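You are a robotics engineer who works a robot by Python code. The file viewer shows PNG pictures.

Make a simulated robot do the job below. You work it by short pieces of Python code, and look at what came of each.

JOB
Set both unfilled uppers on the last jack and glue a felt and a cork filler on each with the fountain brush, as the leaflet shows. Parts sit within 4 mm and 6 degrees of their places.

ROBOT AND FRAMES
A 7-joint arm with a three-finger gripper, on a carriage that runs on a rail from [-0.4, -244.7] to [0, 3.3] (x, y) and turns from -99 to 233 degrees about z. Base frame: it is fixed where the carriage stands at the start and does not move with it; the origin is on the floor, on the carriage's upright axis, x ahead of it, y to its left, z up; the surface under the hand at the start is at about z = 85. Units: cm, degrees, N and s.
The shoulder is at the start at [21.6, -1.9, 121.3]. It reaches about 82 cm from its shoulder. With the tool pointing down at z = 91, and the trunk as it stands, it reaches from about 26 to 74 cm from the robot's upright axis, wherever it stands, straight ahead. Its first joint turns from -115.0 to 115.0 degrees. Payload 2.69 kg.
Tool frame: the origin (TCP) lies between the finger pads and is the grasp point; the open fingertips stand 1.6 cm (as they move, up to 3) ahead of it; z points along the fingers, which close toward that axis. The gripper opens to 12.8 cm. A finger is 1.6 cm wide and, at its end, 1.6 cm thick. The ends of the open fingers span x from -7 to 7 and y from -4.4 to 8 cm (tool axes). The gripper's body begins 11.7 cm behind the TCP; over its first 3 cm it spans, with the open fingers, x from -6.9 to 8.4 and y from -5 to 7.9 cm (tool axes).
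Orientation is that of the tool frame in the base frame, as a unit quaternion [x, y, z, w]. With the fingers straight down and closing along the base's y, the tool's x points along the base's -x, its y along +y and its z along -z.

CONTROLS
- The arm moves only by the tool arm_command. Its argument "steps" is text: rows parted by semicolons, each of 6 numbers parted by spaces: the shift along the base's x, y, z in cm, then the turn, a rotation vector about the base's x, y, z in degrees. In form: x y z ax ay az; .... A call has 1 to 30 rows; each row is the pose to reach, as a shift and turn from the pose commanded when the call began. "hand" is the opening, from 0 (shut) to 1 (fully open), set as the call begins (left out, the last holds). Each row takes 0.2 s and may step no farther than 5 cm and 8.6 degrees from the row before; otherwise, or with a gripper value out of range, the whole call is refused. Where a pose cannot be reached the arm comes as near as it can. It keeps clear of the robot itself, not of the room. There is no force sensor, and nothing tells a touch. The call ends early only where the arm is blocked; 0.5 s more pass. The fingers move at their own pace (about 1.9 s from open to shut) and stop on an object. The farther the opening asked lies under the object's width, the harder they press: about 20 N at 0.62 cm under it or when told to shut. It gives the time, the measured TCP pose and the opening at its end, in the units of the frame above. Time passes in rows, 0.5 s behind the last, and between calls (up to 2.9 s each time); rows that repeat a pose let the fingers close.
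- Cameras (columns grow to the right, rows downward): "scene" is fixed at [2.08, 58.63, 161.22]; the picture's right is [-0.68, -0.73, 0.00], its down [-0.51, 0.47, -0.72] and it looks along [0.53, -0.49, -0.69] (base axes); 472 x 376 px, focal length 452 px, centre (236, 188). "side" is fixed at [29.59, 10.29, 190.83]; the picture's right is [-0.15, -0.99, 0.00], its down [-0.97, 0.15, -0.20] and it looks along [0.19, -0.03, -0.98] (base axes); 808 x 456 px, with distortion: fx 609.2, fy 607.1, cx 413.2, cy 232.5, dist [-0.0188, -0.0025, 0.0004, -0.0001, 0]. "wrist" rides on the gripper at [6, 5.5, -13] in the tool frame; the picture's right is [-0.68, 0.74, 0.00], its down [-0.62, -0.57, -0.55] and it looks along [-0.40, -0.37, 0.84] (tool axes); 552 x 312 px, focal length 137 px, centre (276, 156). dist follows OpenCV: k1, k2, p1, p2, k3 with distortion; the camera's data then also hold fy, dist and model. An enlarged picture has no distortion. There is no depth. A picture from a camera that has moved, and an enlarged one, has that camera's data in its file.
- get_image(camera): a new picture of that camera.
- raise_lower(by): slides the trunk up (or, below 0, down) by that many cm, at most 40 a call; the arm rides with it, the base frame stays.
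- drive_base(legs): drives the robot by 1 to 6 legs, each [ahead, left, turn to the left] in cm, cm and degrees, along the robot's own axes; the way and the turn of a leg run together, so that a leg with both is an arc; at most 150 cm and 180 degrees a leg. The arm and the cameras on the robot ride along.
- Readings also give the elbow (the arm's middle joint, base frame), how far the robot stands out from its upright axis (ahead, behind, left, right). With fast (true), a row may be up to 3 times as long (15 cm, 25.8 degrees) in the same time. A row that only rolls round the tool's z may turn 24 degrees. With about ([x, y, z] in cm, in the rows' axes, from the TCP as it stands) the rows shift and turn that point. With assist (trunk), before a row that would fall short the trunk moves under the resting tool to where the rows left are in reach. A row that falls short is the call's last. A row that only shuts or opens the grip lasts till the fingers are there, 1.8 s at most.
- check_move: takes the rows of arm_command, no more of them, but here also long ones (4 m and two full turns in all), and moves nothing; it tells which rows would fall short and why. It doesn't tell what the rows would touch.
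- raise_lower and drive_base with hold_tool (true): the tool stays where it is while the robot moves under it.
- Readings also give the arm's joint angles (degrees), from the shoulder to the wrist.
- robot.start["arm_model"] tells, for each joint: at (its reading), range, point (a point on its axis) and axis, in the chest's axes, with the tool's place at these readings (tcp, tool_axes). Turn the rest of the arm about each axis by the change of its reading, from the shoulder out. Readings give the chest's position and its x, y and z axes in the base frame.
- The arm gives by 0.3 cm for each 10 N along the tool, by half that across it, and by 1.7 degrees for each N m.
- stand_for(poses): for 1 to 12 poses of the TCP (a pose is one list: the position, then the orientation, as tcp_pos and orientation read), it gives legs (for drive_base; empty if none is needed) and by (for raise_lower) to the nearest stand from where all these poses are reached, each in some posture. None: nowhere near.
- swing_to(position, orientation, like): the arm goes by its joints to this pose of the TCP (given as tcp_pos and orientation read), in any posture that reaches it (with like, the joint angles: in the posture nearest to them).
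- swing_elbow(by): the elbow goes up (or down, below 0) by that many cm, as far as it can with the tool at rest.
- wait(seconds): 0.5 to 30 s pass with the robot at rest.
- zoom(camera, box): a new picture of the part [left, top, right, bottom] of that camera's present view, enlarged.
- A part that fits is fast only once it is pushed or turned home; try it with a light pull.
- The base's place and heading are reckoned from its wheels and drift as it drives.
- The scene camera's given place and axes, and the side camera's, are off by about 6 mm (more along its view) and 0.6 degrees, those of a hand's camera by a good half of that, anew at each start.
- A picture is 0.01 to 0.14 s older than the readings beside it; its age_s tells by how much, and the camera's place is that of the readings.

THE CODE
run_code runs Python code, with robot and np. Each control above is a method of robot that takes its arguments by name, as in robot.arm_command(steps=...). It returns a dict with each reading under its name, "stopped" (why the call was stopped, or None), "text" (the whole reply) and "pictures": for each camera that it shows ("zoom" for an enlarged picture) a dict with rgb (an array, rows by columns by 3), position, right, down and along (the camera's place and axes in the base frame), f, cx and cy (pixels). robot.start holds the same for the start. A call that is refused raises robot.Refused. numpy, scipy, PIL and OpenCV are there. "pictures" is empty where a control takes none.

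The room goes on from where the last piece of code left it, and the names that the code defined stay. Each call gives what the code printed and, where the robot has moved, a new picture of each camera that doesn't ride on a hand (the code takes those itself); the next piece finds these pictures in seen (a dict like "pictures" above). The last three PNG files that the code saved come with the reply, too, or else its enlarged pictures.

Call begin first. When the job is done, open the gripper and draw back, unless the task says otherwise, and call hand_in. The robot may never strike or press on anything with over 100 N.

Request:
begin()

```text
The code runs in /workdir/runs/start0.
time_s: 0.0
tcp_pos: [37.37, -23.53, 119.64]
orientation: [0.0, 1.0, 0.0, 0.0]
opening: 12.8
joint angles: [6.8, 47.2, 0.3, 109.1, -24.1, 83.8, -78.1]
elbow: [23.98, -4.95, 152.02]
trunk travel left (down, up): [-85.0, 14.0]
robot x, y, heading: [0.21, -0.13, -0.0]
stands out: [45.4, 21.8, 24.3, 265.8]
chest position: [-0.09, -0.0, 123.22]
chest axes: [[1.0, 0.0, 0.0], [0.0, 1.0, 0.0], [0.0, 0.0, 1.0]]
at 0 s; pictures: scene, side
```

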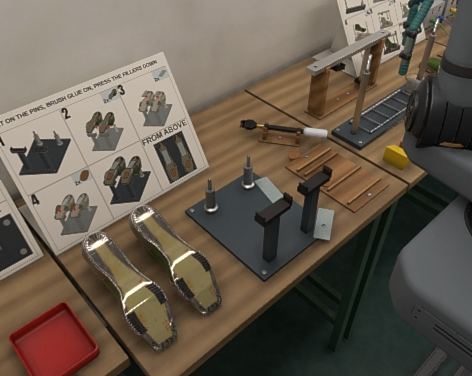

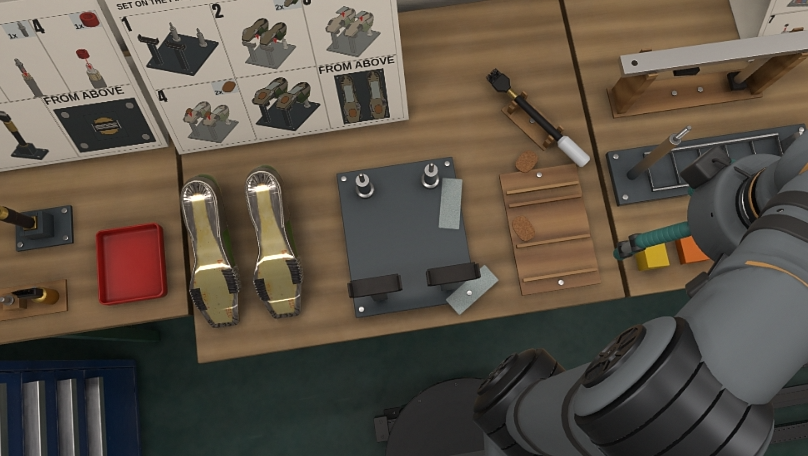

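```python
from PIL import Image
import json
print({k:(v if k!='pictures' else list(v.keys())) for k,v in robot.start.items()})
def save(p,name):
    Image.fromarray(np.asarray(p['rgb']).astype(np.uint8)).save(name)
r=robot.zoom(camera='scene',box=[0,45,220,260]); save(r['pictures']['zoom'],'a.png'); print(r['text']); print({k:v for k,v in r['pictures']['zoom'].items() if k!='rgb'})
r=robot.zoom(camera='side',box=[110,0,420,160]); save(r['pictures']['zoom'],'b.png')
r=robot.zoom(camera='side',box=[320,50,640,330]); save(r['pictures']['zoom'],'c.png')
```

```text
{'stopped': None, 'text': 'time_s: 0.0\ntcp_pos: [37.37, -23.53, 119.64]\norientation: [0.0, 1.0, 0.0, 0.0]\nopening: 12.8\njoint angles: [6.8, 47.2, 0.3, 109.1, -24.1, 83.8, -78.1]\nelbow: [23.98, -4.95, 152.02]\ntrunk travel left (down, up): [-85.0, 14.0]\nrobot x, y, heading: [0.21, -0.13, -0.0]\nstands out: [45.4, 21.8, 24.3, 265.8]\nchest position: [-0.09, -0.0, 123.22]\nchest axes: [[1.0, 0.0, 0.0], [0.0, 1.0, 0.0], [0.0, 0.0, 1.0]]', 'time_s': 0.0, 'tcp_pos': [37.37, -23.53, 119.64], 'orientation': [0.0, 1.0, 0.0, 0.0], 'opening': 12.8, 'joint angles': [6.8, 47.2, 0.3, 109.1, -24.1, 83.8, -78.1], 'elbow': [23.98, -4.95, 152.02], 'trunk travel left (down, up)': [-85.0, 14.0], 'robot x, y, heading': [0.21, -0.13, -0.0], 'stands out': [45.4, 21.8, 24.3, 265.8], 'chest position': [-0.09, -0.0, 123.22], 'chest axes': [[1.0, 0.0, 0.0], [0.0, 1.0, 0.0], [0.0, 0.0, 1.0]], 'pictures': ['scene', 'wrist', 'side'], 'arm_model': {'at': [6.8, 47.16, 0.25, 109.13, -24.15, 83.75, -78.12], 'range': [[-112.0, 112.0], [-135.0, 135.0], [-18.0, 155.0], [2.0, 147.0], [-164.0, 164.0], [-164.0, 164.0], [-172.0, 172.0]], 'point': [[6.0, 0.0, -10.0], [21.59, -1.86, -2.0], [21.59, -1.86, 0.0], [23.73, -4.8, 28.71], [28.55, -11.43, 29.54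], [37.35, -23.53, 24.28], [37.35, -23.53, 17.28]], 'axis': [[0.0, 0.0, -1.0], [0.0, 0.0, -1.0], [0.8087, 0.5882, 0.0], [0.8087, 0.5882, 0.0], [0.5549, -0.7629, -0.3318], [0.8474, 0.1783, -0.5002], [0.0, 0.0001, -1.0]], 'slides': [False, False, False, False, False, False, False], 'tcp': [37.35, -23.52, -3.72], 'tool_axes': [[-1.0, 0.0, 0.0], [0.0, 1.0, 0.0001], [0.0, 0.0001, -1.0]]}}
1.75 times; it has an f, cx and cy of its own
{'position': array([  2.08,  58.63, 161.22]), 'right': array([-0.683 , -0.7304,  0.    ]), 'down': array([-0.5056,  0.4728, -0.7217]), 'along': array([ 0.5272, -0.4929, -0.6922]), 'f': 790.6, 'cx': 412.7, 'cy': 250.1, 'age_s': 0.087}
at 0 s; pictures: a.png, b.png, c.png
```

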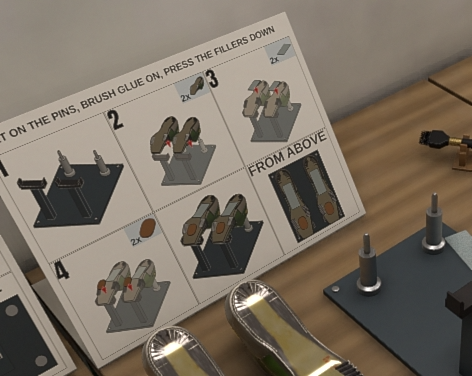

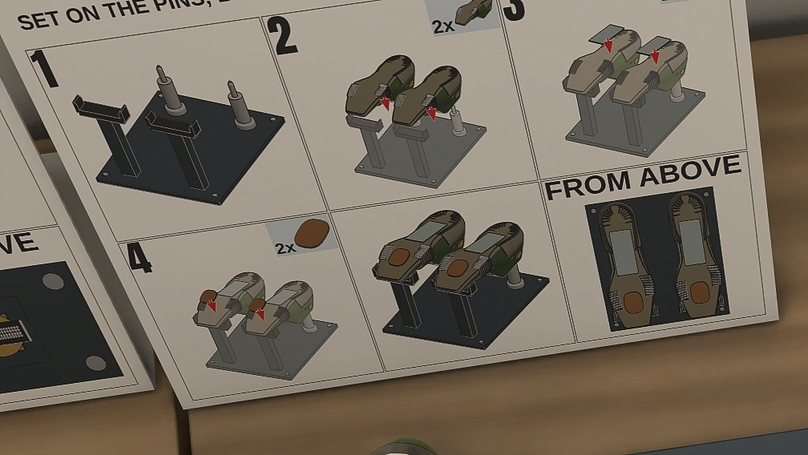

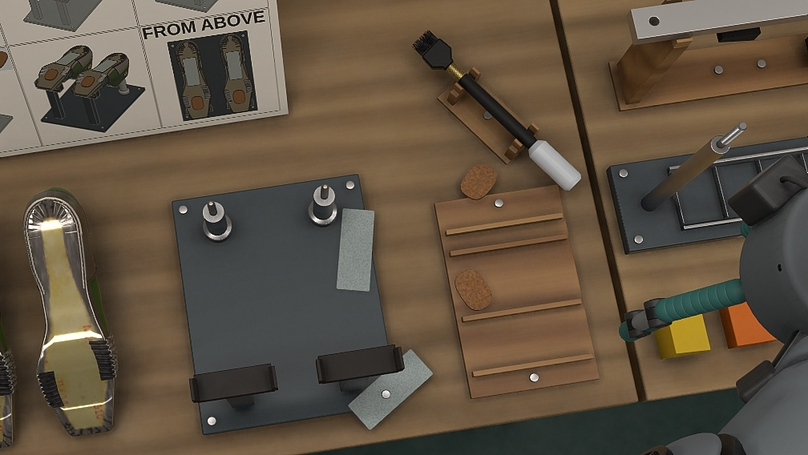

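```python
r=robot.zoom(camera='side',box=[310,50,410,135]); save(r['pictures']['zoom'],'a.png'); print(r['text'])
r=robot.zoom(camera='side',box=[160,150,340,340]); save(r['pictures']['zoom'],'b.png')
r=robot.zoom(camera='scene',box=[65,195,245,365]); save(r['pictures']['zoom'],'c.png')
```

```text
5.31 times; it has an f, cx and cy of its own
at 0 s; pictures: a.png, b.png, c.png
```

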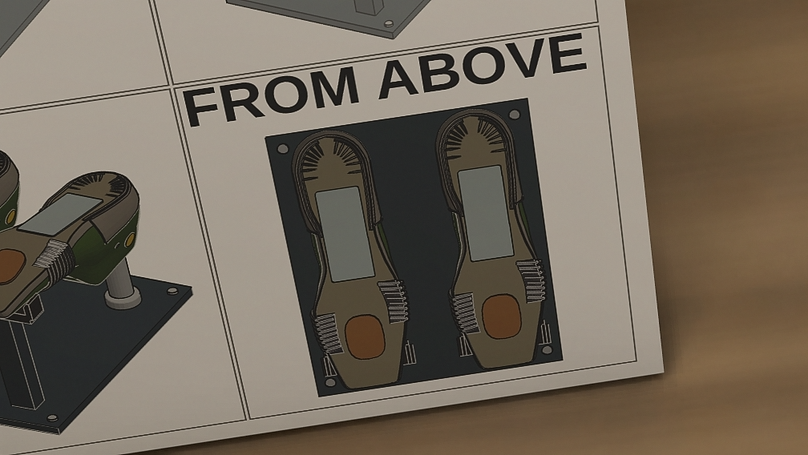

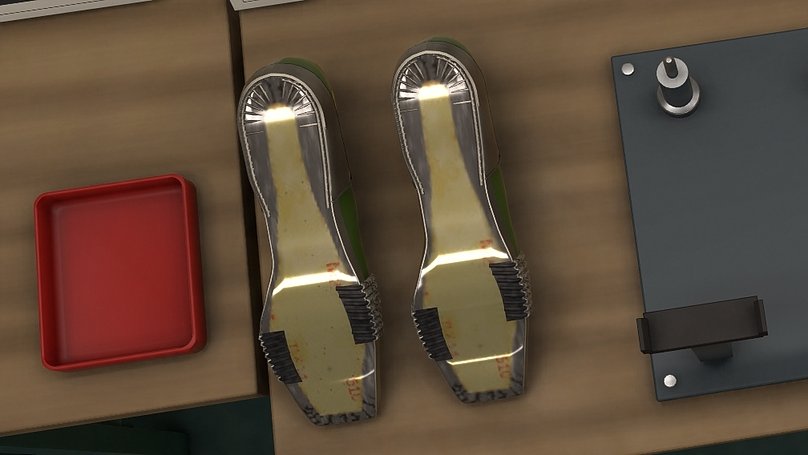

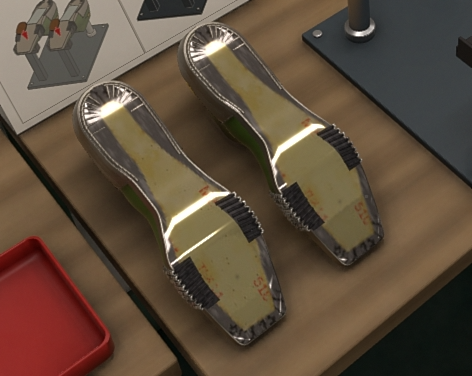

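```python
r=robot.zoom(camera='scene',box=[180,140,350,290]); save(r['pictures']['zoom'],'a.png'); print(r['text'])
r=robot.zoom(camera='scene',box=[230,100,400,220]); save(r['pictures']['zoom'],'b.png')
r=robot.get_image(camera='wrist'); save(r['pictures']['wrist'],'c.png'); print({k:v for k,v in r['pictures']['wrist'].items() if k!='rgb'})
```

```text
2.51 times; it has an f, cx and cy of its own
{'position': array([ 31.45, -18.11, 132.64]), 'right': array([6.769e-01, 7.361e-01, 6.000e-04]), 'down': array([ 0.6157, -0.5665,  0.5477]), 'along': array([ 0.4035, -0.3704, -0.8367]), 'f': 136.8, 'cx': 276.0, 'cy': 156.0, 'age_s': 0.107}
at 0 s; pictures: a.png, b.png, c.png
```

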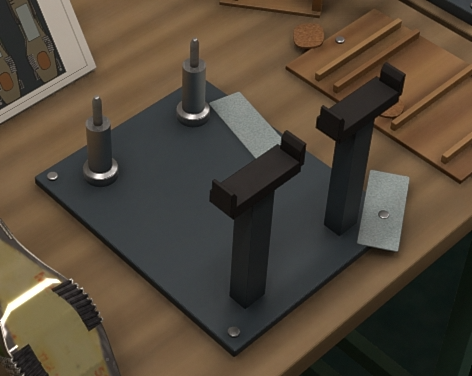

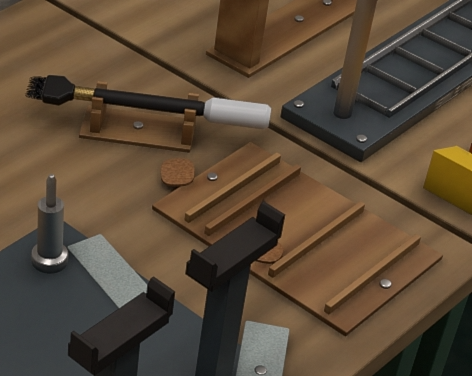

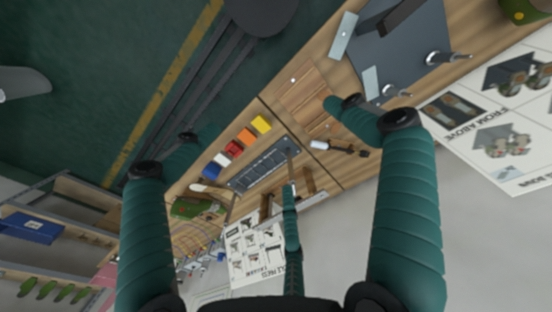

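```python
import time, cv2
from scipy.spatial.transform import Rotation as Rot
from scipy.optimize import least_squares
np.set_printoptions(precision=2,suppress=True,linewidth=150)
def Z(cam,box,name=None):
    r=robot.zoom(camera=cam,box=[float(b) for b in box]); p=r['pictures']['zoom']
    if name: save(p,name)
    return p
def ray(p,u,v):
    d=p['along']+p['right']*(u-p['cx'])/p['f']+p['down']*(v-p['cy'])/p.get('fy',p['f'])
    return np.array(p['position'],float),d/np.linalg.norm(d)
def proj(p,X):
    d=np.asarray(X,float)-p['position']
    z=d@p['along']
    return np.stack([p['cx']+p['f']*(d@p['right'])/z,p['cy']+p.get('fy',p['f'])*(d@p['down'])/z],-1)
def onz(p,u,v,z):
    o,d=ray(p,u,v); return o+d*(z-o[2])/d[2]
def tri(obs):
    A=np.zeros((3,3));b=np.zeros(3);R=[]
    for p,u,v in obs:
        o,d=ray(p,u,v);M=np.eye(3)-np.outer(d,d);A+=M;b+=M@o;R.append((o,M))
    X=np.linalg.solve(A,b)
    return X,[round(float(np.linalg.norm(M@(X-o))),2) for o,M in R]
L1=Z('side',[250,0,385,76],'a.png')
L2=Z('side',[170,70,305,146],'b.png')
L3=Z('side',[285,55,420,131],'c.png')
print({k:v for k,v in L3.items() if k!='rgb'})
```

```text
{'position': array([ 29.59,  10.29, 190.83]), 'right': array([-0.15, -0.99,  0.  ]), 'down': array([-0.97,  0.15, -0.2 ]), 'along': array([ 0.19, -0.03, -0.98]), 'f': 3616.8, 'cx': 765.2, 'cy': 1060.3, 'age_s': 0.081}
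at 0 s; pictures: a.png, b.png, c.png
```

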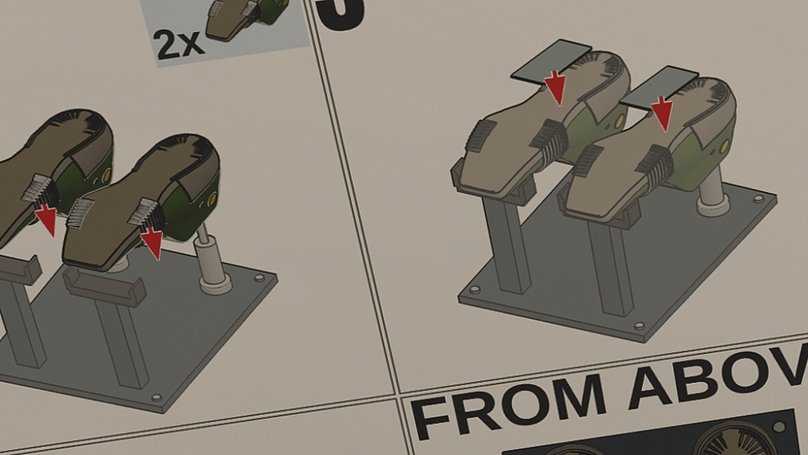

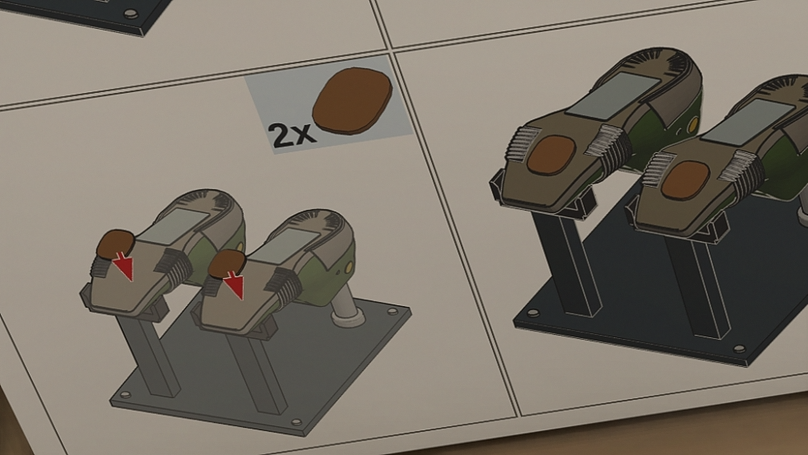

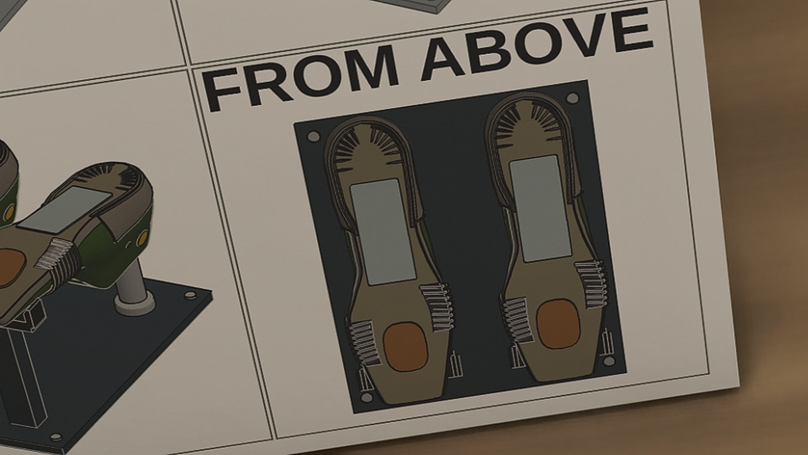

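```python
np.set_printoptions(precision=3,suppress=True,linewidth=150)
S1=Z('side',[320,145,520,325],'a.png')
C1=Z('scene',[180,145,345,285],'b.png')
print({k:v for k,v in S1.items() if k!='rgb'})
print({k:v for k,v in C1.items() if k!='rgb'})
L4=Z('side',[110,0,245,76],'c.png')
```

```text
{'position': array([ 29.59,  10.29, 190.83]), 'right': array([-0.152, -0.988,  0.   ]), 'down': array([-0.969,  0.149, -0.195]), 'along': array([ 0.193, -0.03 , -0.981]), 'f': 1534.3, 'cx': 386.7, 'cy': 221.2, 'age_s': 0.081}
{'position': array([  2.08,  58.63, 161.22]), 'right': array([-0.683, -0.73 ,  0.   ]), 'down': array([-0.506,  0.473, -0.722]), 'along': array([ 0.527, -0.493, -0.692]), 'f': 1214.1, 'cx': 164.8, 'cy': 115.5, 'age_s': 0.087}
at 0 s; pictures: a.png, b.png, c.png
```

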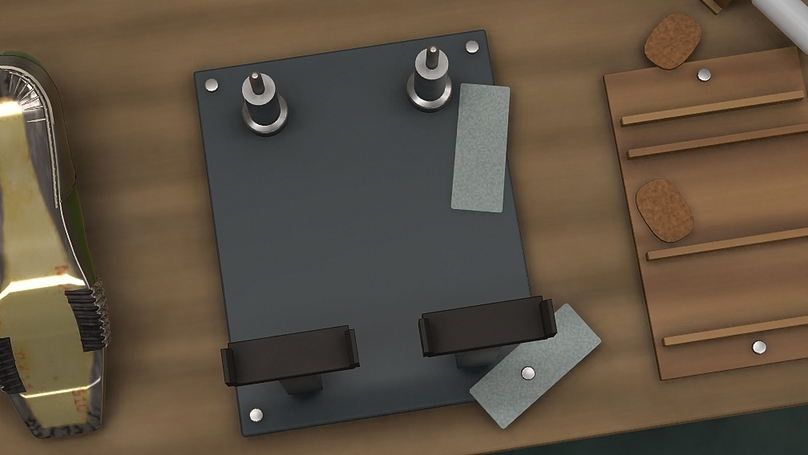

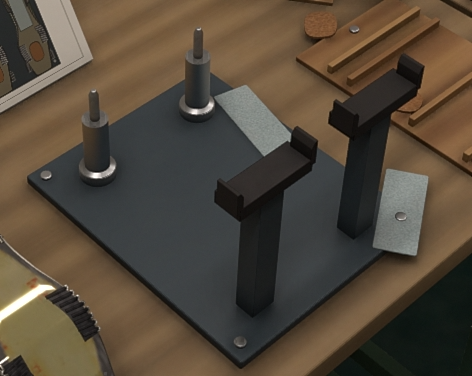

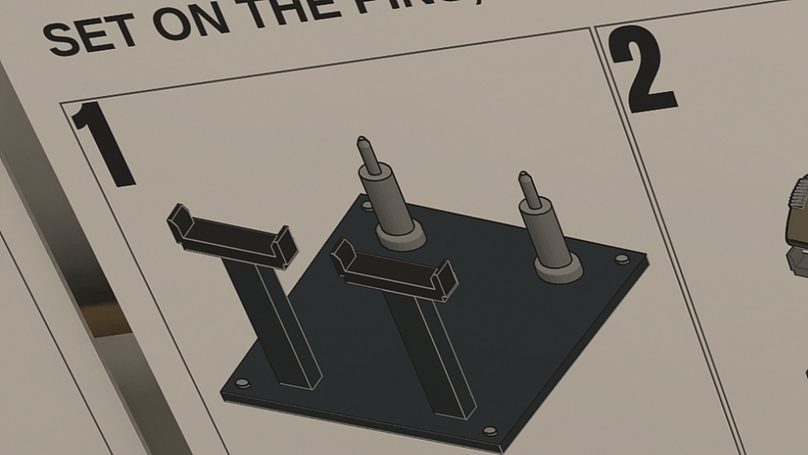

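```python
pts={'scrFL':((211.5,85),(46,174.5)),'scrNL':((256.5,414.5),(240,341.5)),'scrNR':((528,372.5),(401,216)),'scrRack':((704,74.5),(354.5,29.5)),
'pinL':((256,76),(93.5,92)),'pinR':((433,49.5),(198,30.5)),'cornFL':((194,72),(27,179)),'cornNL':((243,436),(241,364)),
'cork1':((673,41),(321,24)),'f2a':((569,304),(428,175)),'f2b':((601,340),(428,175)),'f2c':((504,429),(416,256)),'f1a':((510,87),(245,85)),'f1b':((461,84),(216,96))}
for k,(a,b) in pts.items():
    print(k,*tri([(S1,*a),(C1,*b)]))
```

```text
scrFL [61.456 17.615 85.983] [0.47, 0.47]
scrNL [38.053 17.722 85.798] [0.35, 0.35]
scrNR [37.968 -1.105 85.554] [0.48, 0.48]
scrRack [ 57.035 -17.39   84.856] [0.66, 0.66]
pinL [58.828 14.035 95.071] [0.47, 0.47]
pinR [58.853  2.372 94.859] [0.53, 0.53]
cornFL [62.794 18.75  85.232] [0.52, 0.52]
cornNL [36.792 18.867 85.343] [0.34, 0.34]
cork1 [ 59.862 -15.666  84.827] [0.64, 0.64]
f2a [40.635 -5.355 86.088] [2.14, 2.14]
f2b [39.388 -6.471 85.529] [0.5, 0.5]
f2c [34.481  1.173 85.322] [0.42, 0.42]
f1a [58.204 -3.344 85.42 ] [0.52, 0.52]
f1b [58.743  0.059 85.866] [0.61, 0.61]
at 0 s; pictures: none, as the robot has not moved
```

```python
R0=Rot.from_quat([0,1,0,0])
def Ryaw(a): return Rot.from_euler('z',a,degrees=True)*R0
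ST={'p':np.array(robot.start['tcp_pos'],float),'R':R0,'last':robot.start}
def rows_to(way,step=3.0,astep=7.0,p0=None,Rr0=None):
    p0=ST['p'] if p0 is None else p0; Rr0=ST['R'] if Rr0 is None else Rr0
    out=[];pa,Ra=p0,Rr0
    for pb,Rb in way:
        pb=np.array(pb,float)
        rv=(Rb*Ra.inv()).as_rotvec()
        n=max(1,int(np.ceil(max(np.linalg.norm(pb-pa)/step,np.degrees(np.linalg.norm(rv))/astep)-1e-9)))
        for i in range(1,n+1):
            out.append((pa+(pb-pa)*i/n,Rot.from_rotvec(rv*i/n)*Ra))
        pa,Ra=pb,Rb
    return out
def fmt(rows):
    return '; '.join(' '.join('%.3f'%x for x in list(p-ST['p'])+list((R*ST['R'].inv()).as_rotvec(degrees=True))) for p,R in rows)
def rep(r):
    p=np.array(r['tcp_pos']);R=Rot.from_quat(r['orientation'])
    print('t',r['time_s'],'tcp',p,'err',p-ST['p'],'rerr',(R*ST['R'].inv()).as_rotvec(degrees=True).round(2),'open',r['opening'],'J',r['joint angles'],'stop',r['stopped'])
def run(rows,hand=None,quiet=False):
    r=None
    while rows:
        ch,rows=rows[:30],rows[30:]
        kw={'steps':fmt(ch)}
        if hand is not None: kw['hand']=float(hand); hand=None
        r=robot.arm_command(**kw); ST['last']=r
        ST['p'],ST['R']=ch[-1]
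        e=np.linalg.norm(np.array(r['tcp_pos'])-ST['p'])
        if r['stopped'] or e>1.0:
            print('!!',r['text']); rep(r)
            ST['p']=np.array(r['tcp_pos'],float);ST['R']=Rot.from_quat(r['orientation'])
            raise RuntimeError('stopped')
    if not quiet: rep(r)
    return r
def go(p=None,R=None,step=3.0,astep=7.0,hand=None,quiet=False):
    return run(rows_to([(ST['p'] if p is None else p,ST['R'] if R is None else R)],step,astep),hand,quiet)
def chk(way):
    rows=[(np.array(p,float),R) for p,R in way]
    print(robot.check_move(steps=fmt(rows))['text'])
def grip(cm,n=1):
    return run([(ST['p'],ST['R'])]*n,hand=cm/12.8)
def W(name=None):
    r=robot.get_image(camera='wrist');p=r['pictures']['wrist']
    if name: save(p,name)
    return p
chk([([42,0,116],R0)])
r=go([42,0,116],R0)
print(r['text'])
w=W('a.png')
```

```text
every row is in reach
t 2.3 tcp [ 41.85   0.03 115.8 ] err [-0.15  0.03 -0.2 ] rerr [-0.11  0.11  0.11] open 12.8 J [-25.3, 42.1, -5.6, 124.8, -20.1, 71.6, -36.5] stop None
time_s: 2.3
tcp_pos: [41.85, 0.03, 115.8]
orientation: [-0.001, 1.0, -0.001, -0.001]
opening: 12.8
joint angles: [-25.3, 42.1, -5.6, 124.8, -20.1, 71.6, -36.5]
elbow: [20.98, 6.29, 152.25]
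joints allow a turn about the tool's z of: [220.0, -150.0]
trunk travel left (down, up): [-85.0, 14.0]
robot x, y, heading: [0.21, -0.13, -0.0]
stands out: [50.0, 21.9, 24.3, 265.8]
chest position: [-0.09, -0.0, 123.22]
chest axes: [[1.0, 0.0, 0.0], [0.0, 1.0, 0.0], [0.0, 0.0, 1.0]]
at 2 s; pictures: scene, side, a.png
```

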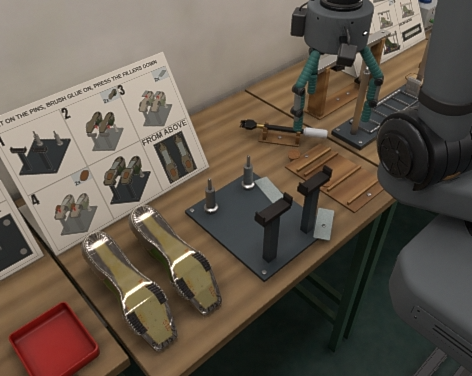

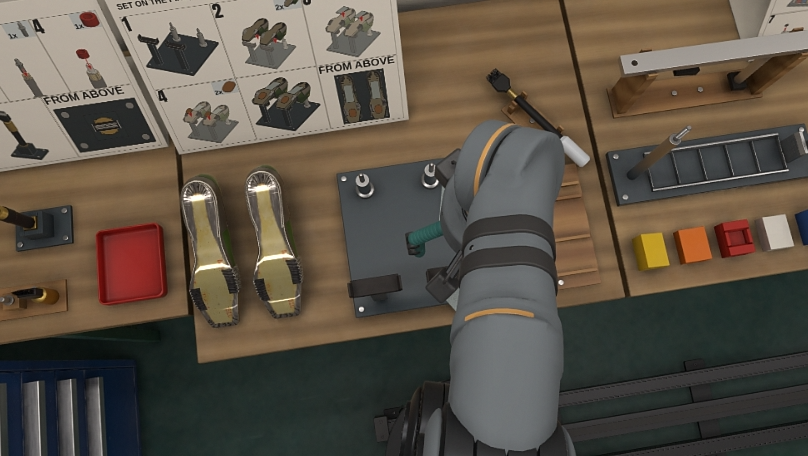

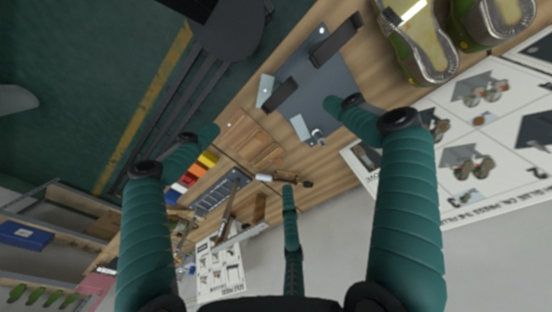

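```python
go([48,10,112],R0)
ims=[];G={}
for o in [12.8,8,4,0]:
    r=grip(o)
    p=Z('scene',[215,30,365,180]); G[o]=(p,r,Z('wrist',[176,76,376,236]))
    ims.append(p['rgb'])
Image.fromarray(np.vstack([np.hstack(ims[:2]),np.hstack(ims[2:])])).save('a.png')
ims=[G[o][2]['rgb'] for o in G]
Image.fromarray(np.vstack([np.hstack(ims[:2]),np.hstack(ims[2:])])).save('b.png')
```

```text
t 3.9 tcp [ 47.99  10.04 111.91] err [-0.01  0.04 -0.09] rerr [-0.11  0.11  0.11] open 12.8 J [-36.5, 35.0, 10.3, 116.2, -17.1, 62.8, -15.4] stop None
t 4.1 tcp [ 48.02  10.05 111.89] err [ 0.02  0.05 -0.11] rerr [-0.11 -0.11 -0.11] open 12.8 J [-36.5, 35.0, 10.2, 116.3, -16.9, 62.6, -15.5] stop None
t 5.1 tcp [ 48.01  10.03 111.9 ] err [ 0.01  0.03 -0.1 ] rerr [-0.11 -0.11 -0.11] open 7.91 J [-36.5, 35.1, 10.2, 116.3, -16.9, 62.6, -15.5] stop None
t 6.1 tcp [ 48.    10.02 111.9 ] err [ 0.    0.02 -0.1 ] rerr [-0.11 -0.11 -0.11] open 3.94 J [-36.5, 35.1, 10.2, 116.3, -16.9, 62.6, -15.5] stop None
t 7.1 tcp [ 48.    10.03 111.9 ] err [ 0.    0.03 -0.1 ] rerr [-0.11 -0.11 -0.11] open 0.25 J [-36.5, 35.1, 10.2, 116.3, -16.9, 62.6, -15.5] stop None
at 7 s; pictures: scene, side, a.png, b.png
```

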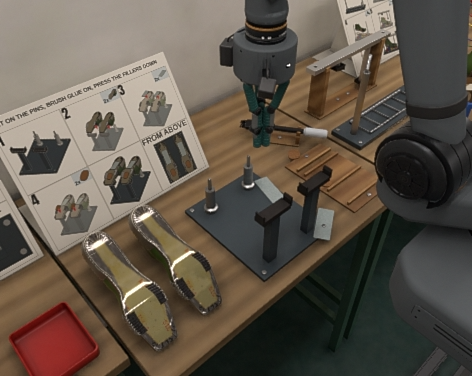

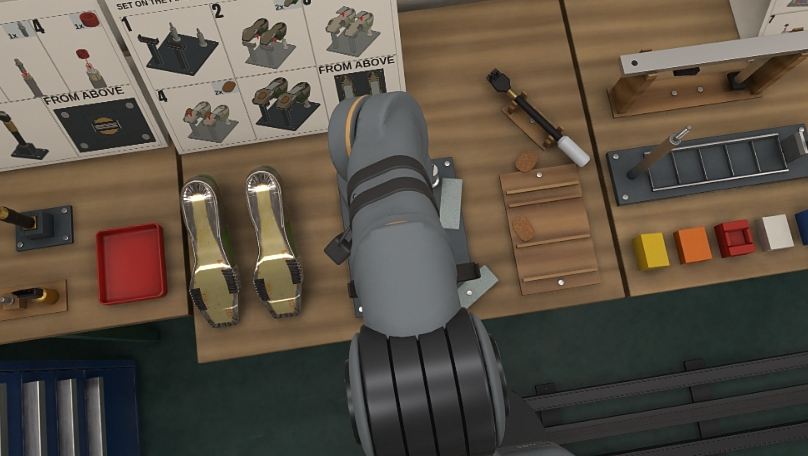

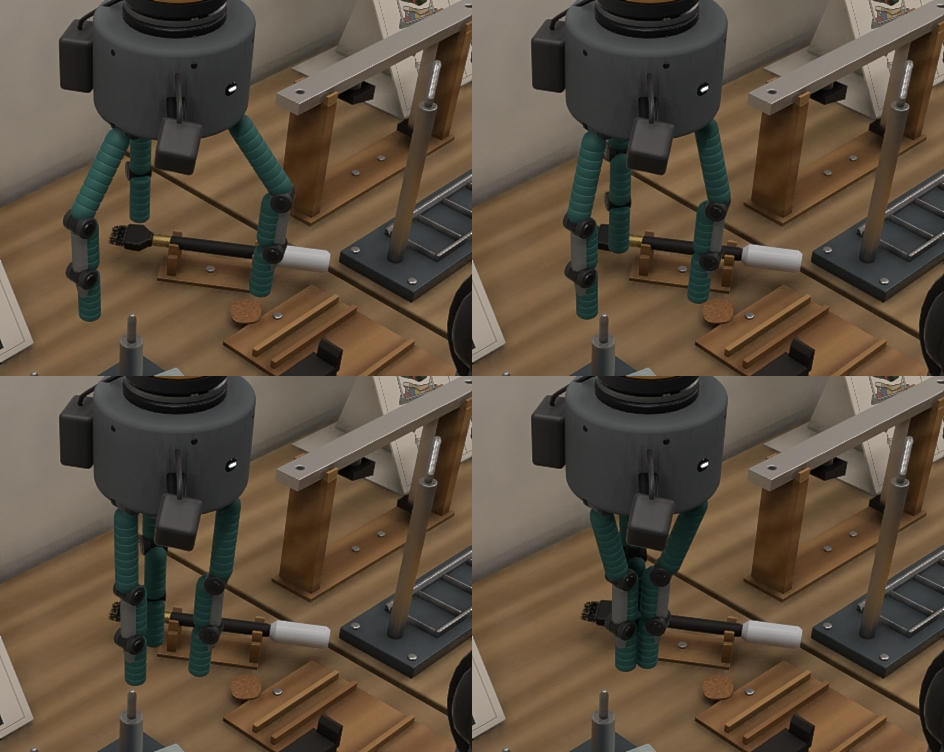

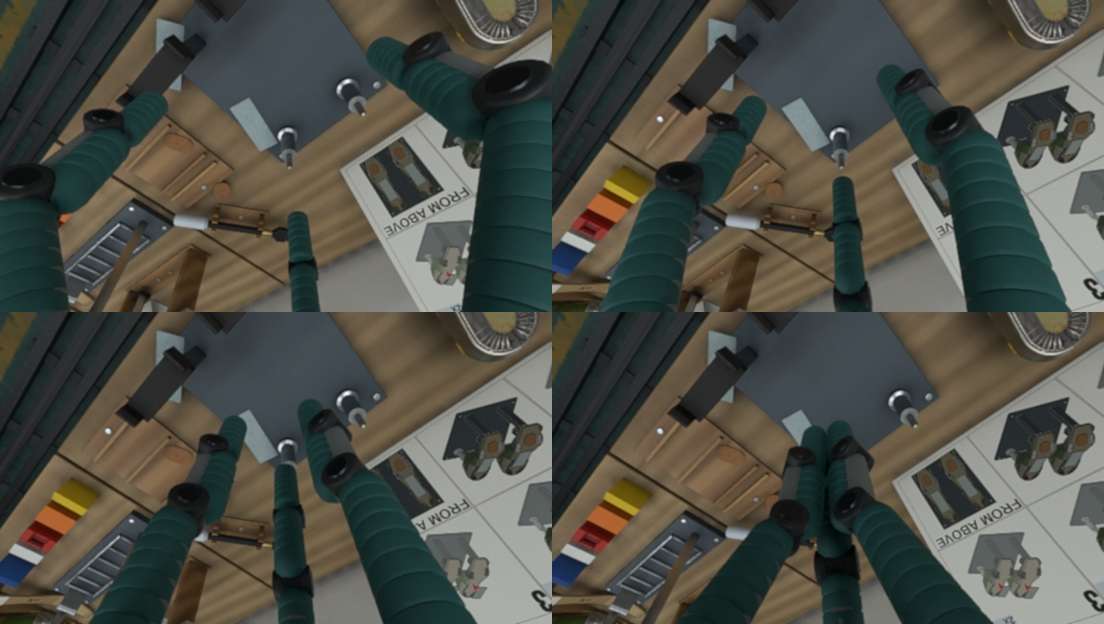

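```python
SZ={'wrist':(552,312),'side':(808,456),'scene':(472,376)}
def mosaic(cam,box,k=4.0):
    Wd,Ht=SZ[cam]; tw,th=Wd/k,Ht/k
    l,t,r,b=box; l=max(l,0);t=max(t,0);r=min(r,Wd);b=min(b,Ht)
    nx=max(1,int(np.ceil((r-l-tw)/(tw*0.92)))+1); ny=max(1,int(np.ceil((b-t-th)/(th*0.92)))+1)
    xs=np.linspace(l,max(l,r-tw),nx); ys=np.linspace(t,max(t,b-th),ny)
    xs=np.minimum(xs,Wd-tw); ys=np.minimum(ys,Ht-th)
    T=[Z(cam,[x,y,x+tw,y+th]) for y in ys for x in xs]
    f=T[0]['f']
    x0=min(-p['cx']*f/p['f'] for p in T);y0=min(-p['cy']*f/p['f'] for p in T)
    x1=max((Wd-p['cx'])*f/p['f'] for p in T);y1=max((Ht-p['cy'])*f/p['f'] for p in T)
    w,h=int(x1-x0),int(y1-y0)
    out=np.zeros((h,w,3),np.uint8)
    for p in T:
        s=f/p['f']
        M=np.array([[s,0,-p['cx']*s-x0+0.5*s-0.5],[0,s,-p['cy']*s-y0+0.5*s-0.5]])
        im=cv2.warpAffine(np.asarray(p['rgb']),M,(w,h),flags=cv2.INTER_LINEAR,borderMode=cv2.BORDER_REPLICATE)
        m=cv2.warpAffine(np.ones((Ht,Wd),np.uint8),M,(w,h),flags=cv2.INTER_NEAREST)>0
        out[m]=im[m]
    q=dict(T[0]);q.update(rgb=out,f=f,cx=-x0,cy=-y0,cam=cam,tcp=np.array(ST['last']['tcp_pos']),quat=np.array(ST['last']['orientation']),opening=ST['last']['opening'])
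    return q
go([38,-24,120],R0,hand=1)
t0=time.time()
MS0=mosaic('side',[100,0,660,370],5); MC0=mosaic('scene',[0,40,420,370],5)
print(time.time()-t0,MS0['rgb'].shape,MC0['rgb'].shape)
save(MS0,'MS0.png');save(MC0,'MC0.png')
```

```text
t 10.2 tcp [ 37.95 -24.11 119.8 ] err [-0.05 -0.11 -0.2 ] rerr [0.34 0.   0.34] open 12.78 J [8.7, 44.2, 1.2, 107.4, -24.5, 85.2, -77.9] stop None
35.866621017456055 (1828, 2764, 3) (1650, 2100, 3)
at 10 s; pictures: scene, side
```

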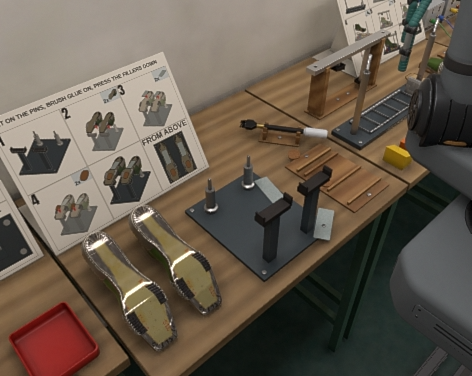

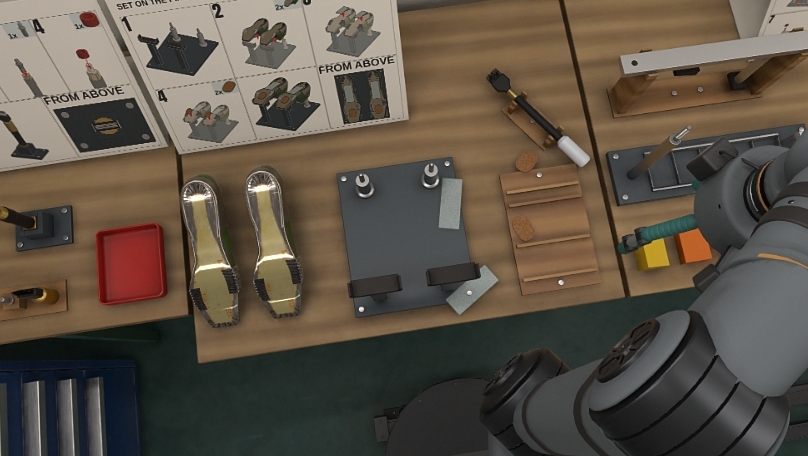

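View /workdir/runs/start0/MS0.png

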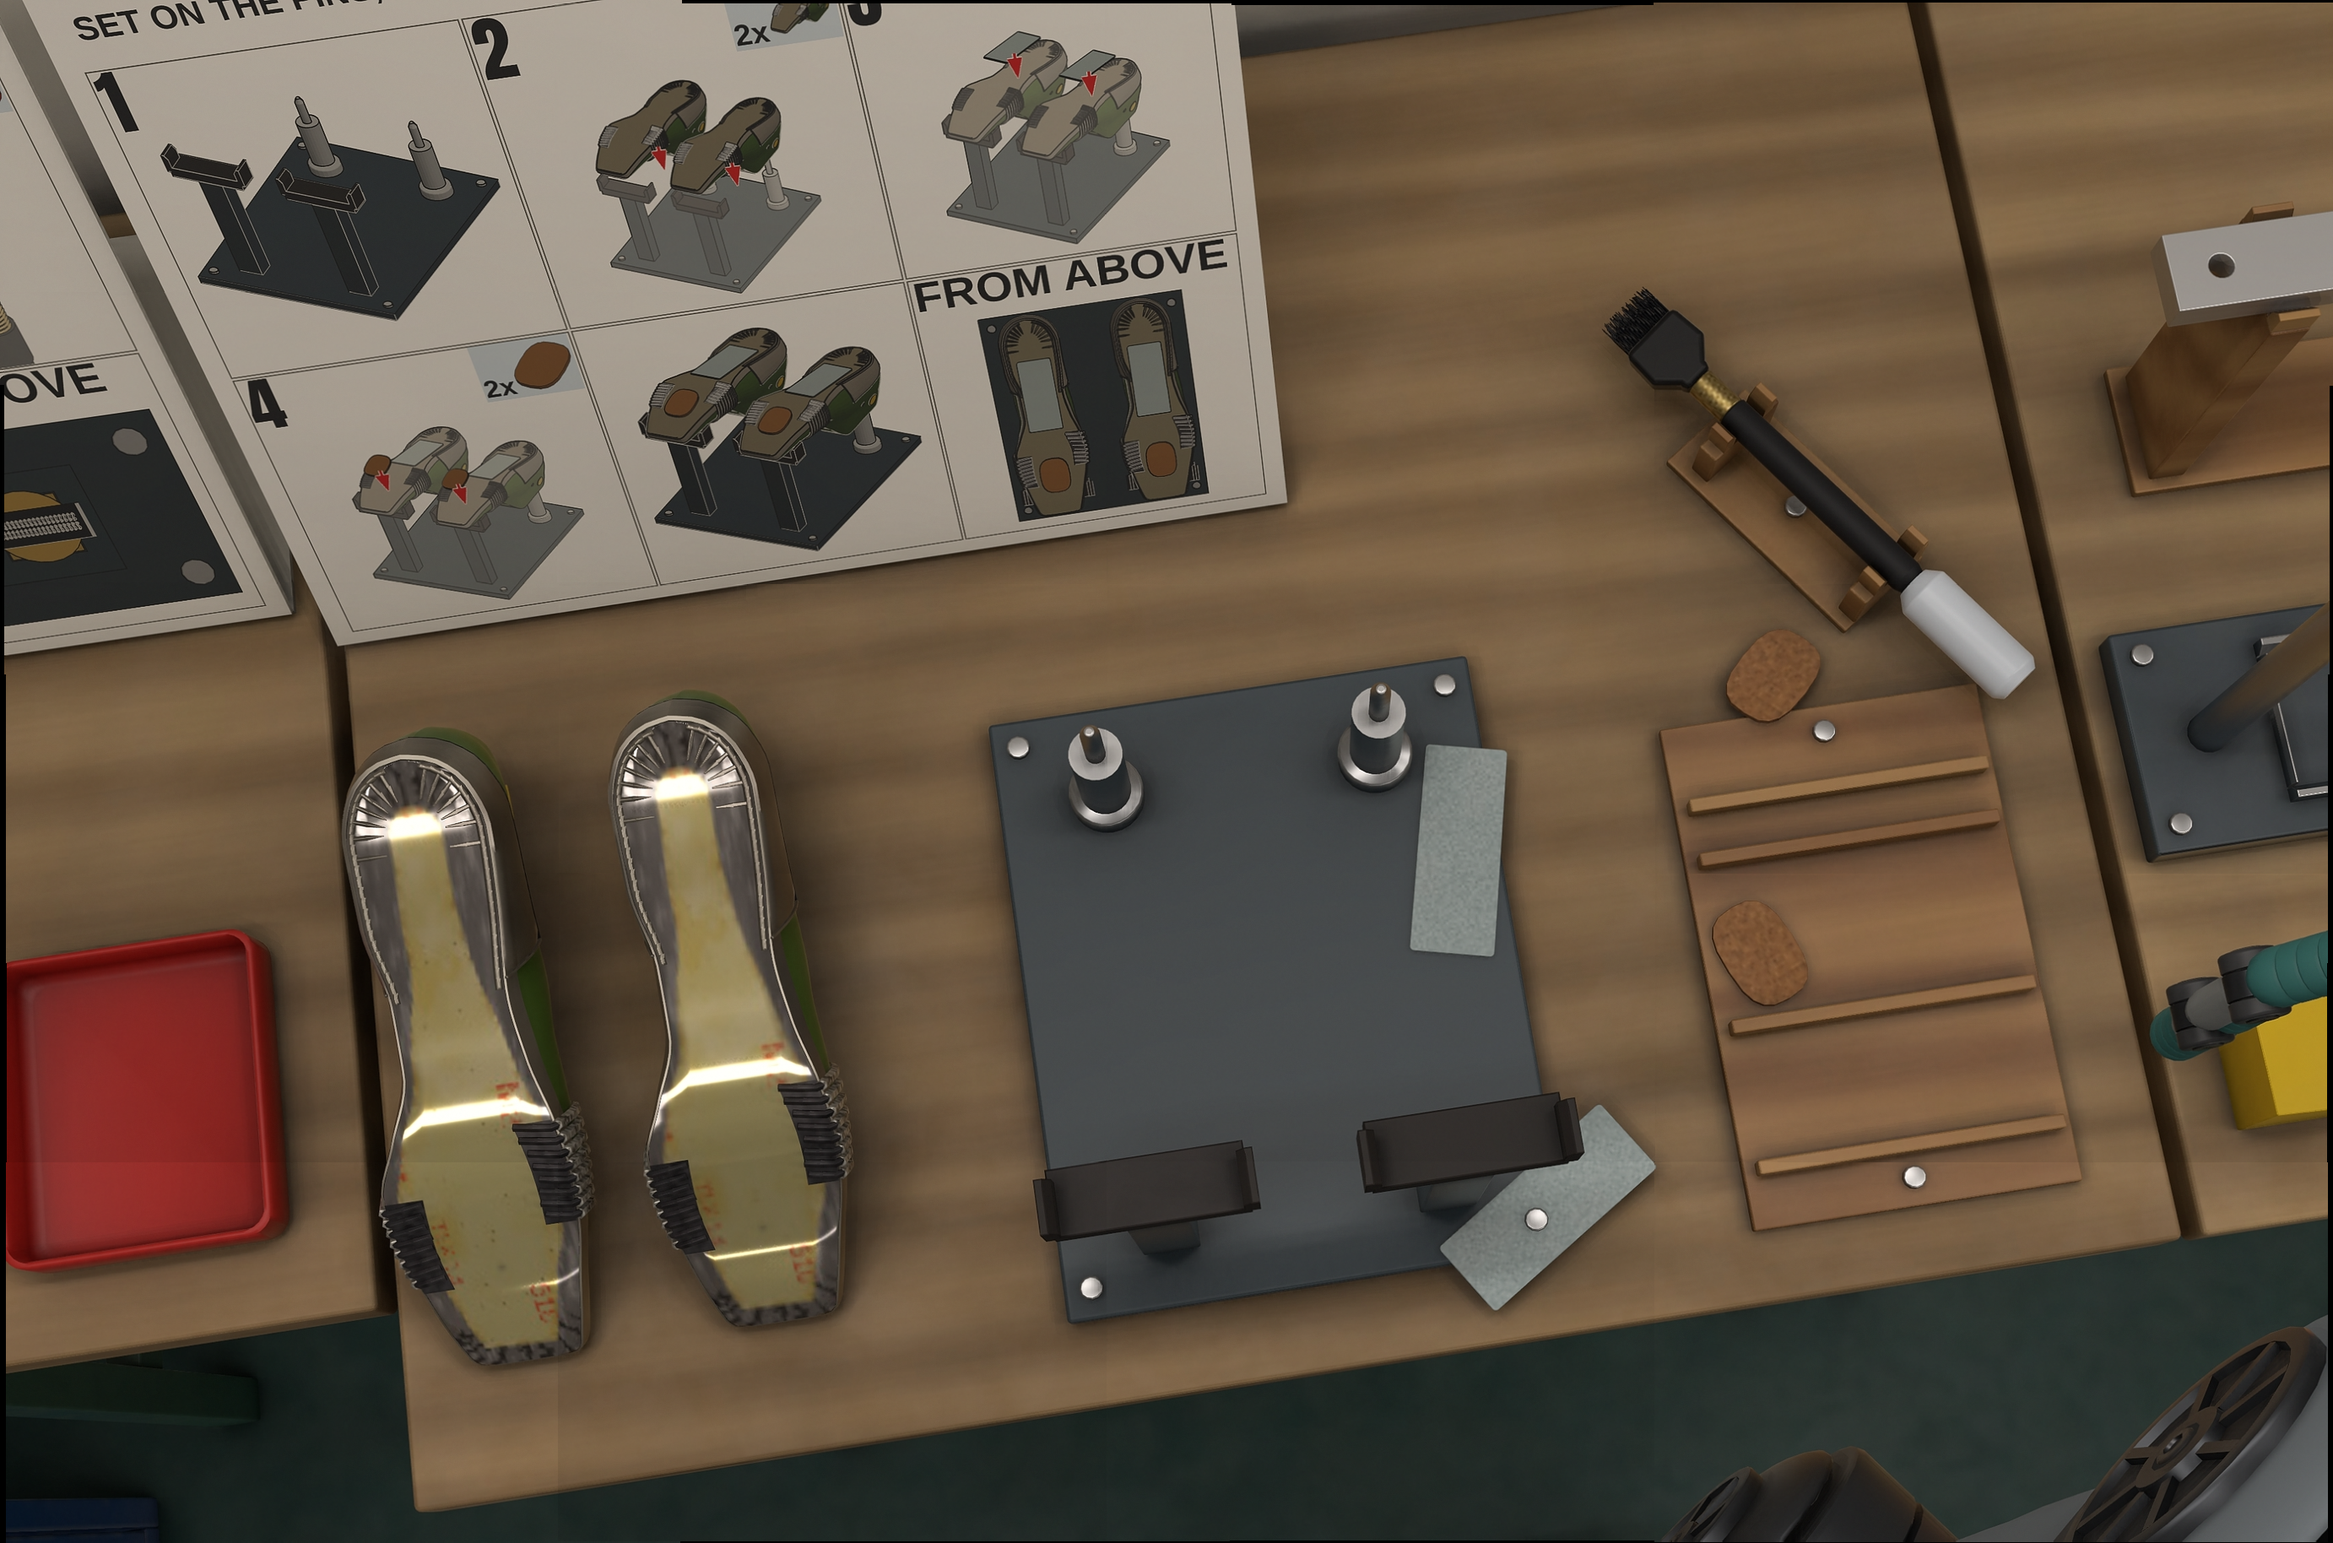

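View /workdir/runs/start0/MC0.png

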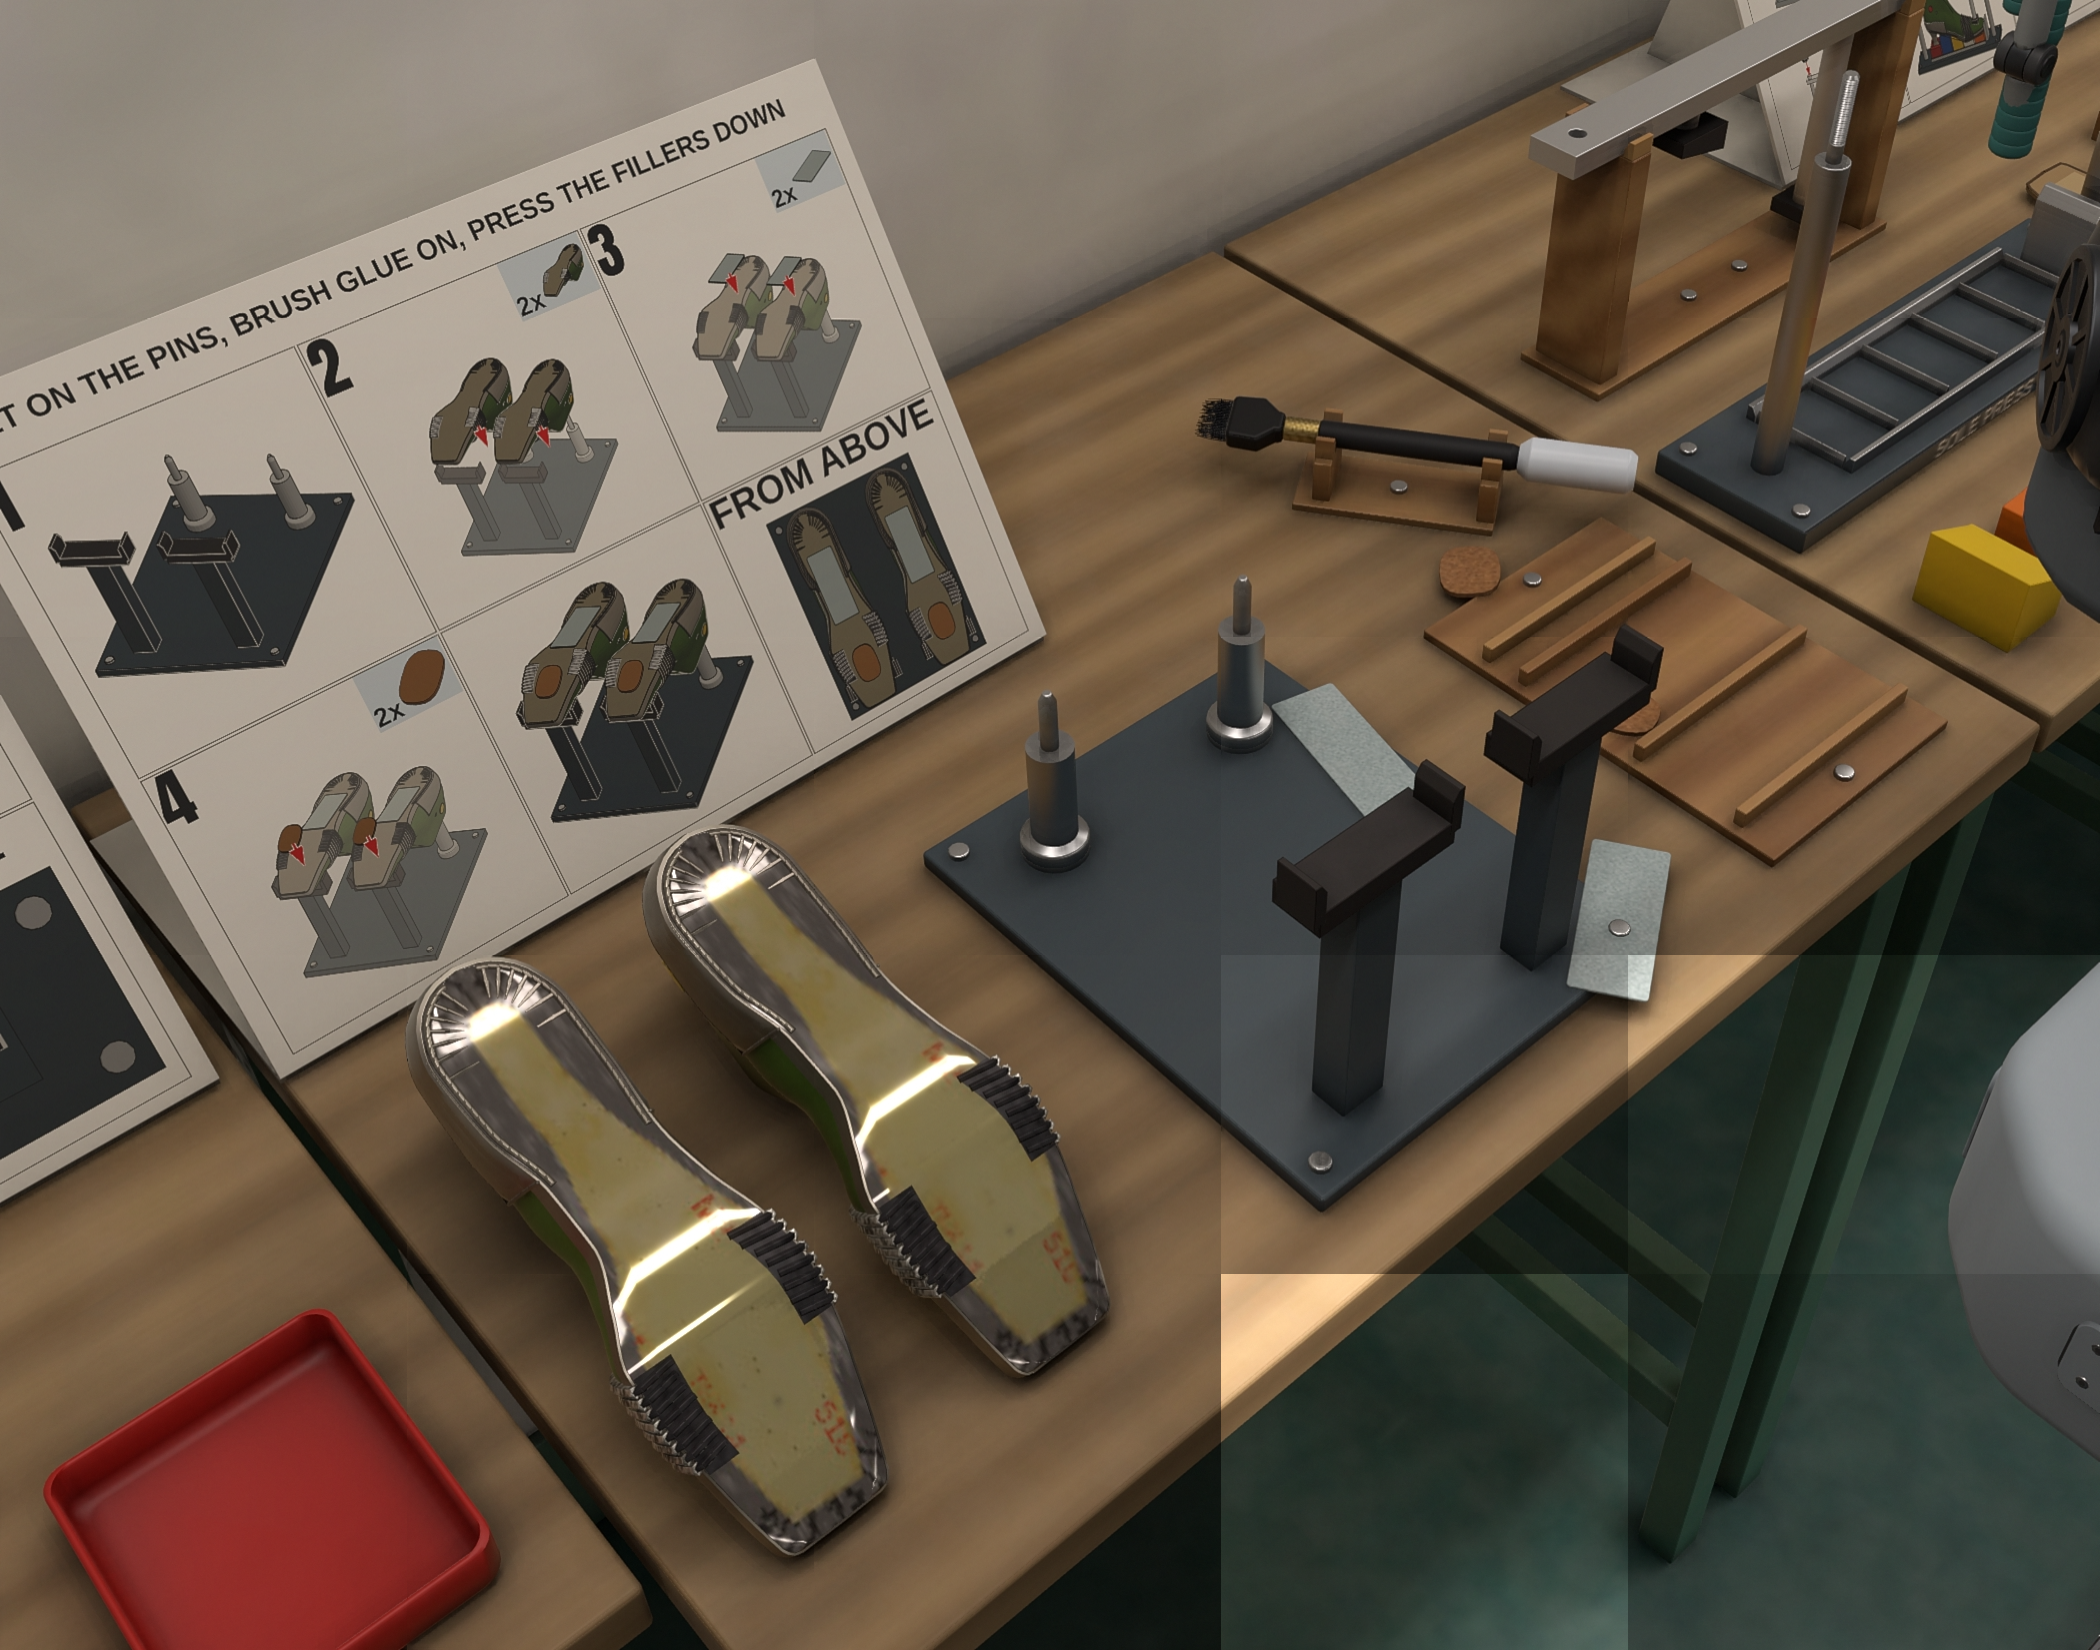

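```python
def Rt(yaw,tx=0,ty=0): return Rot.from_rotvec([tx,ty,0],degrees=True)*Ryaw(yaw)
CAL=[]
poses=[([50,-8,110],Rt(0)),([50,-8,110],Rt(90)),([50,8,108],Rt(135)),([50,8,108],Rt(45)),([50,8,108],Rt(-60))]
for p,R in poses:
    go(p,R); robot.wait(seconds=0.7)
    ST['last']=robot.wait(seconds=0.5)
    CAL.append(mosaic('wrist',[70,0,482,260],4))
print(CAL[0]['rgb'].shape)
Image.fromarray(CAL[3]['rgb']).resize((824,520)).save('a.png')
```

```text
t 12.3 tcp [ 49.89  -7.98 109.98] err [-0.11  0.02 -0.02] rerr [0.   0.11 0.11] open 12.78 J [-15.6, 38.4, 15.6, 113.8, -16.0, 59.4, -39.0] stop None
t 16.4 tcp [ 49.92  -8.05 110.02] err [-0.08 -0.05  0.02] rerr [-0.08 -0.24  0.16] open 12.78 J [-4.7, 22.8, 12.9, 117.9, -15.4, 57.3, -123.4] stop None
t 19.5 tcp [ 49.99   7.94 107.91] err [-0.01 -0.06 -0.09] rerr [ 0.08 -0.41 -0.03] open 12.78 J [-15.4, 7.8, 13.8, 122.3, -13.4, 50.7, -140.7] stop None
t 23.7 tcp [ 49.97   7.99 107.89] err [-0.03 -0.01 -0.11] rerr [ 0.04 -0.11 -0.08] open 12.78 J [-28.7, 27.9, 15.8, 119.3, -13.8, 52.1, -57.9] stop None
t 28.2 tcp [ 49.93   8.01 108.02] err [-0.07  0.01  0.02] rerr [ 0.06  0.1  -0.26] open 12.78 J [-43.4, 48.4, 20.0, 112.5, -14.7, 55.4, 40.5] stop None
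(1040, 1648, 3)
at 29 s; pictures: scene, side, a.png
```

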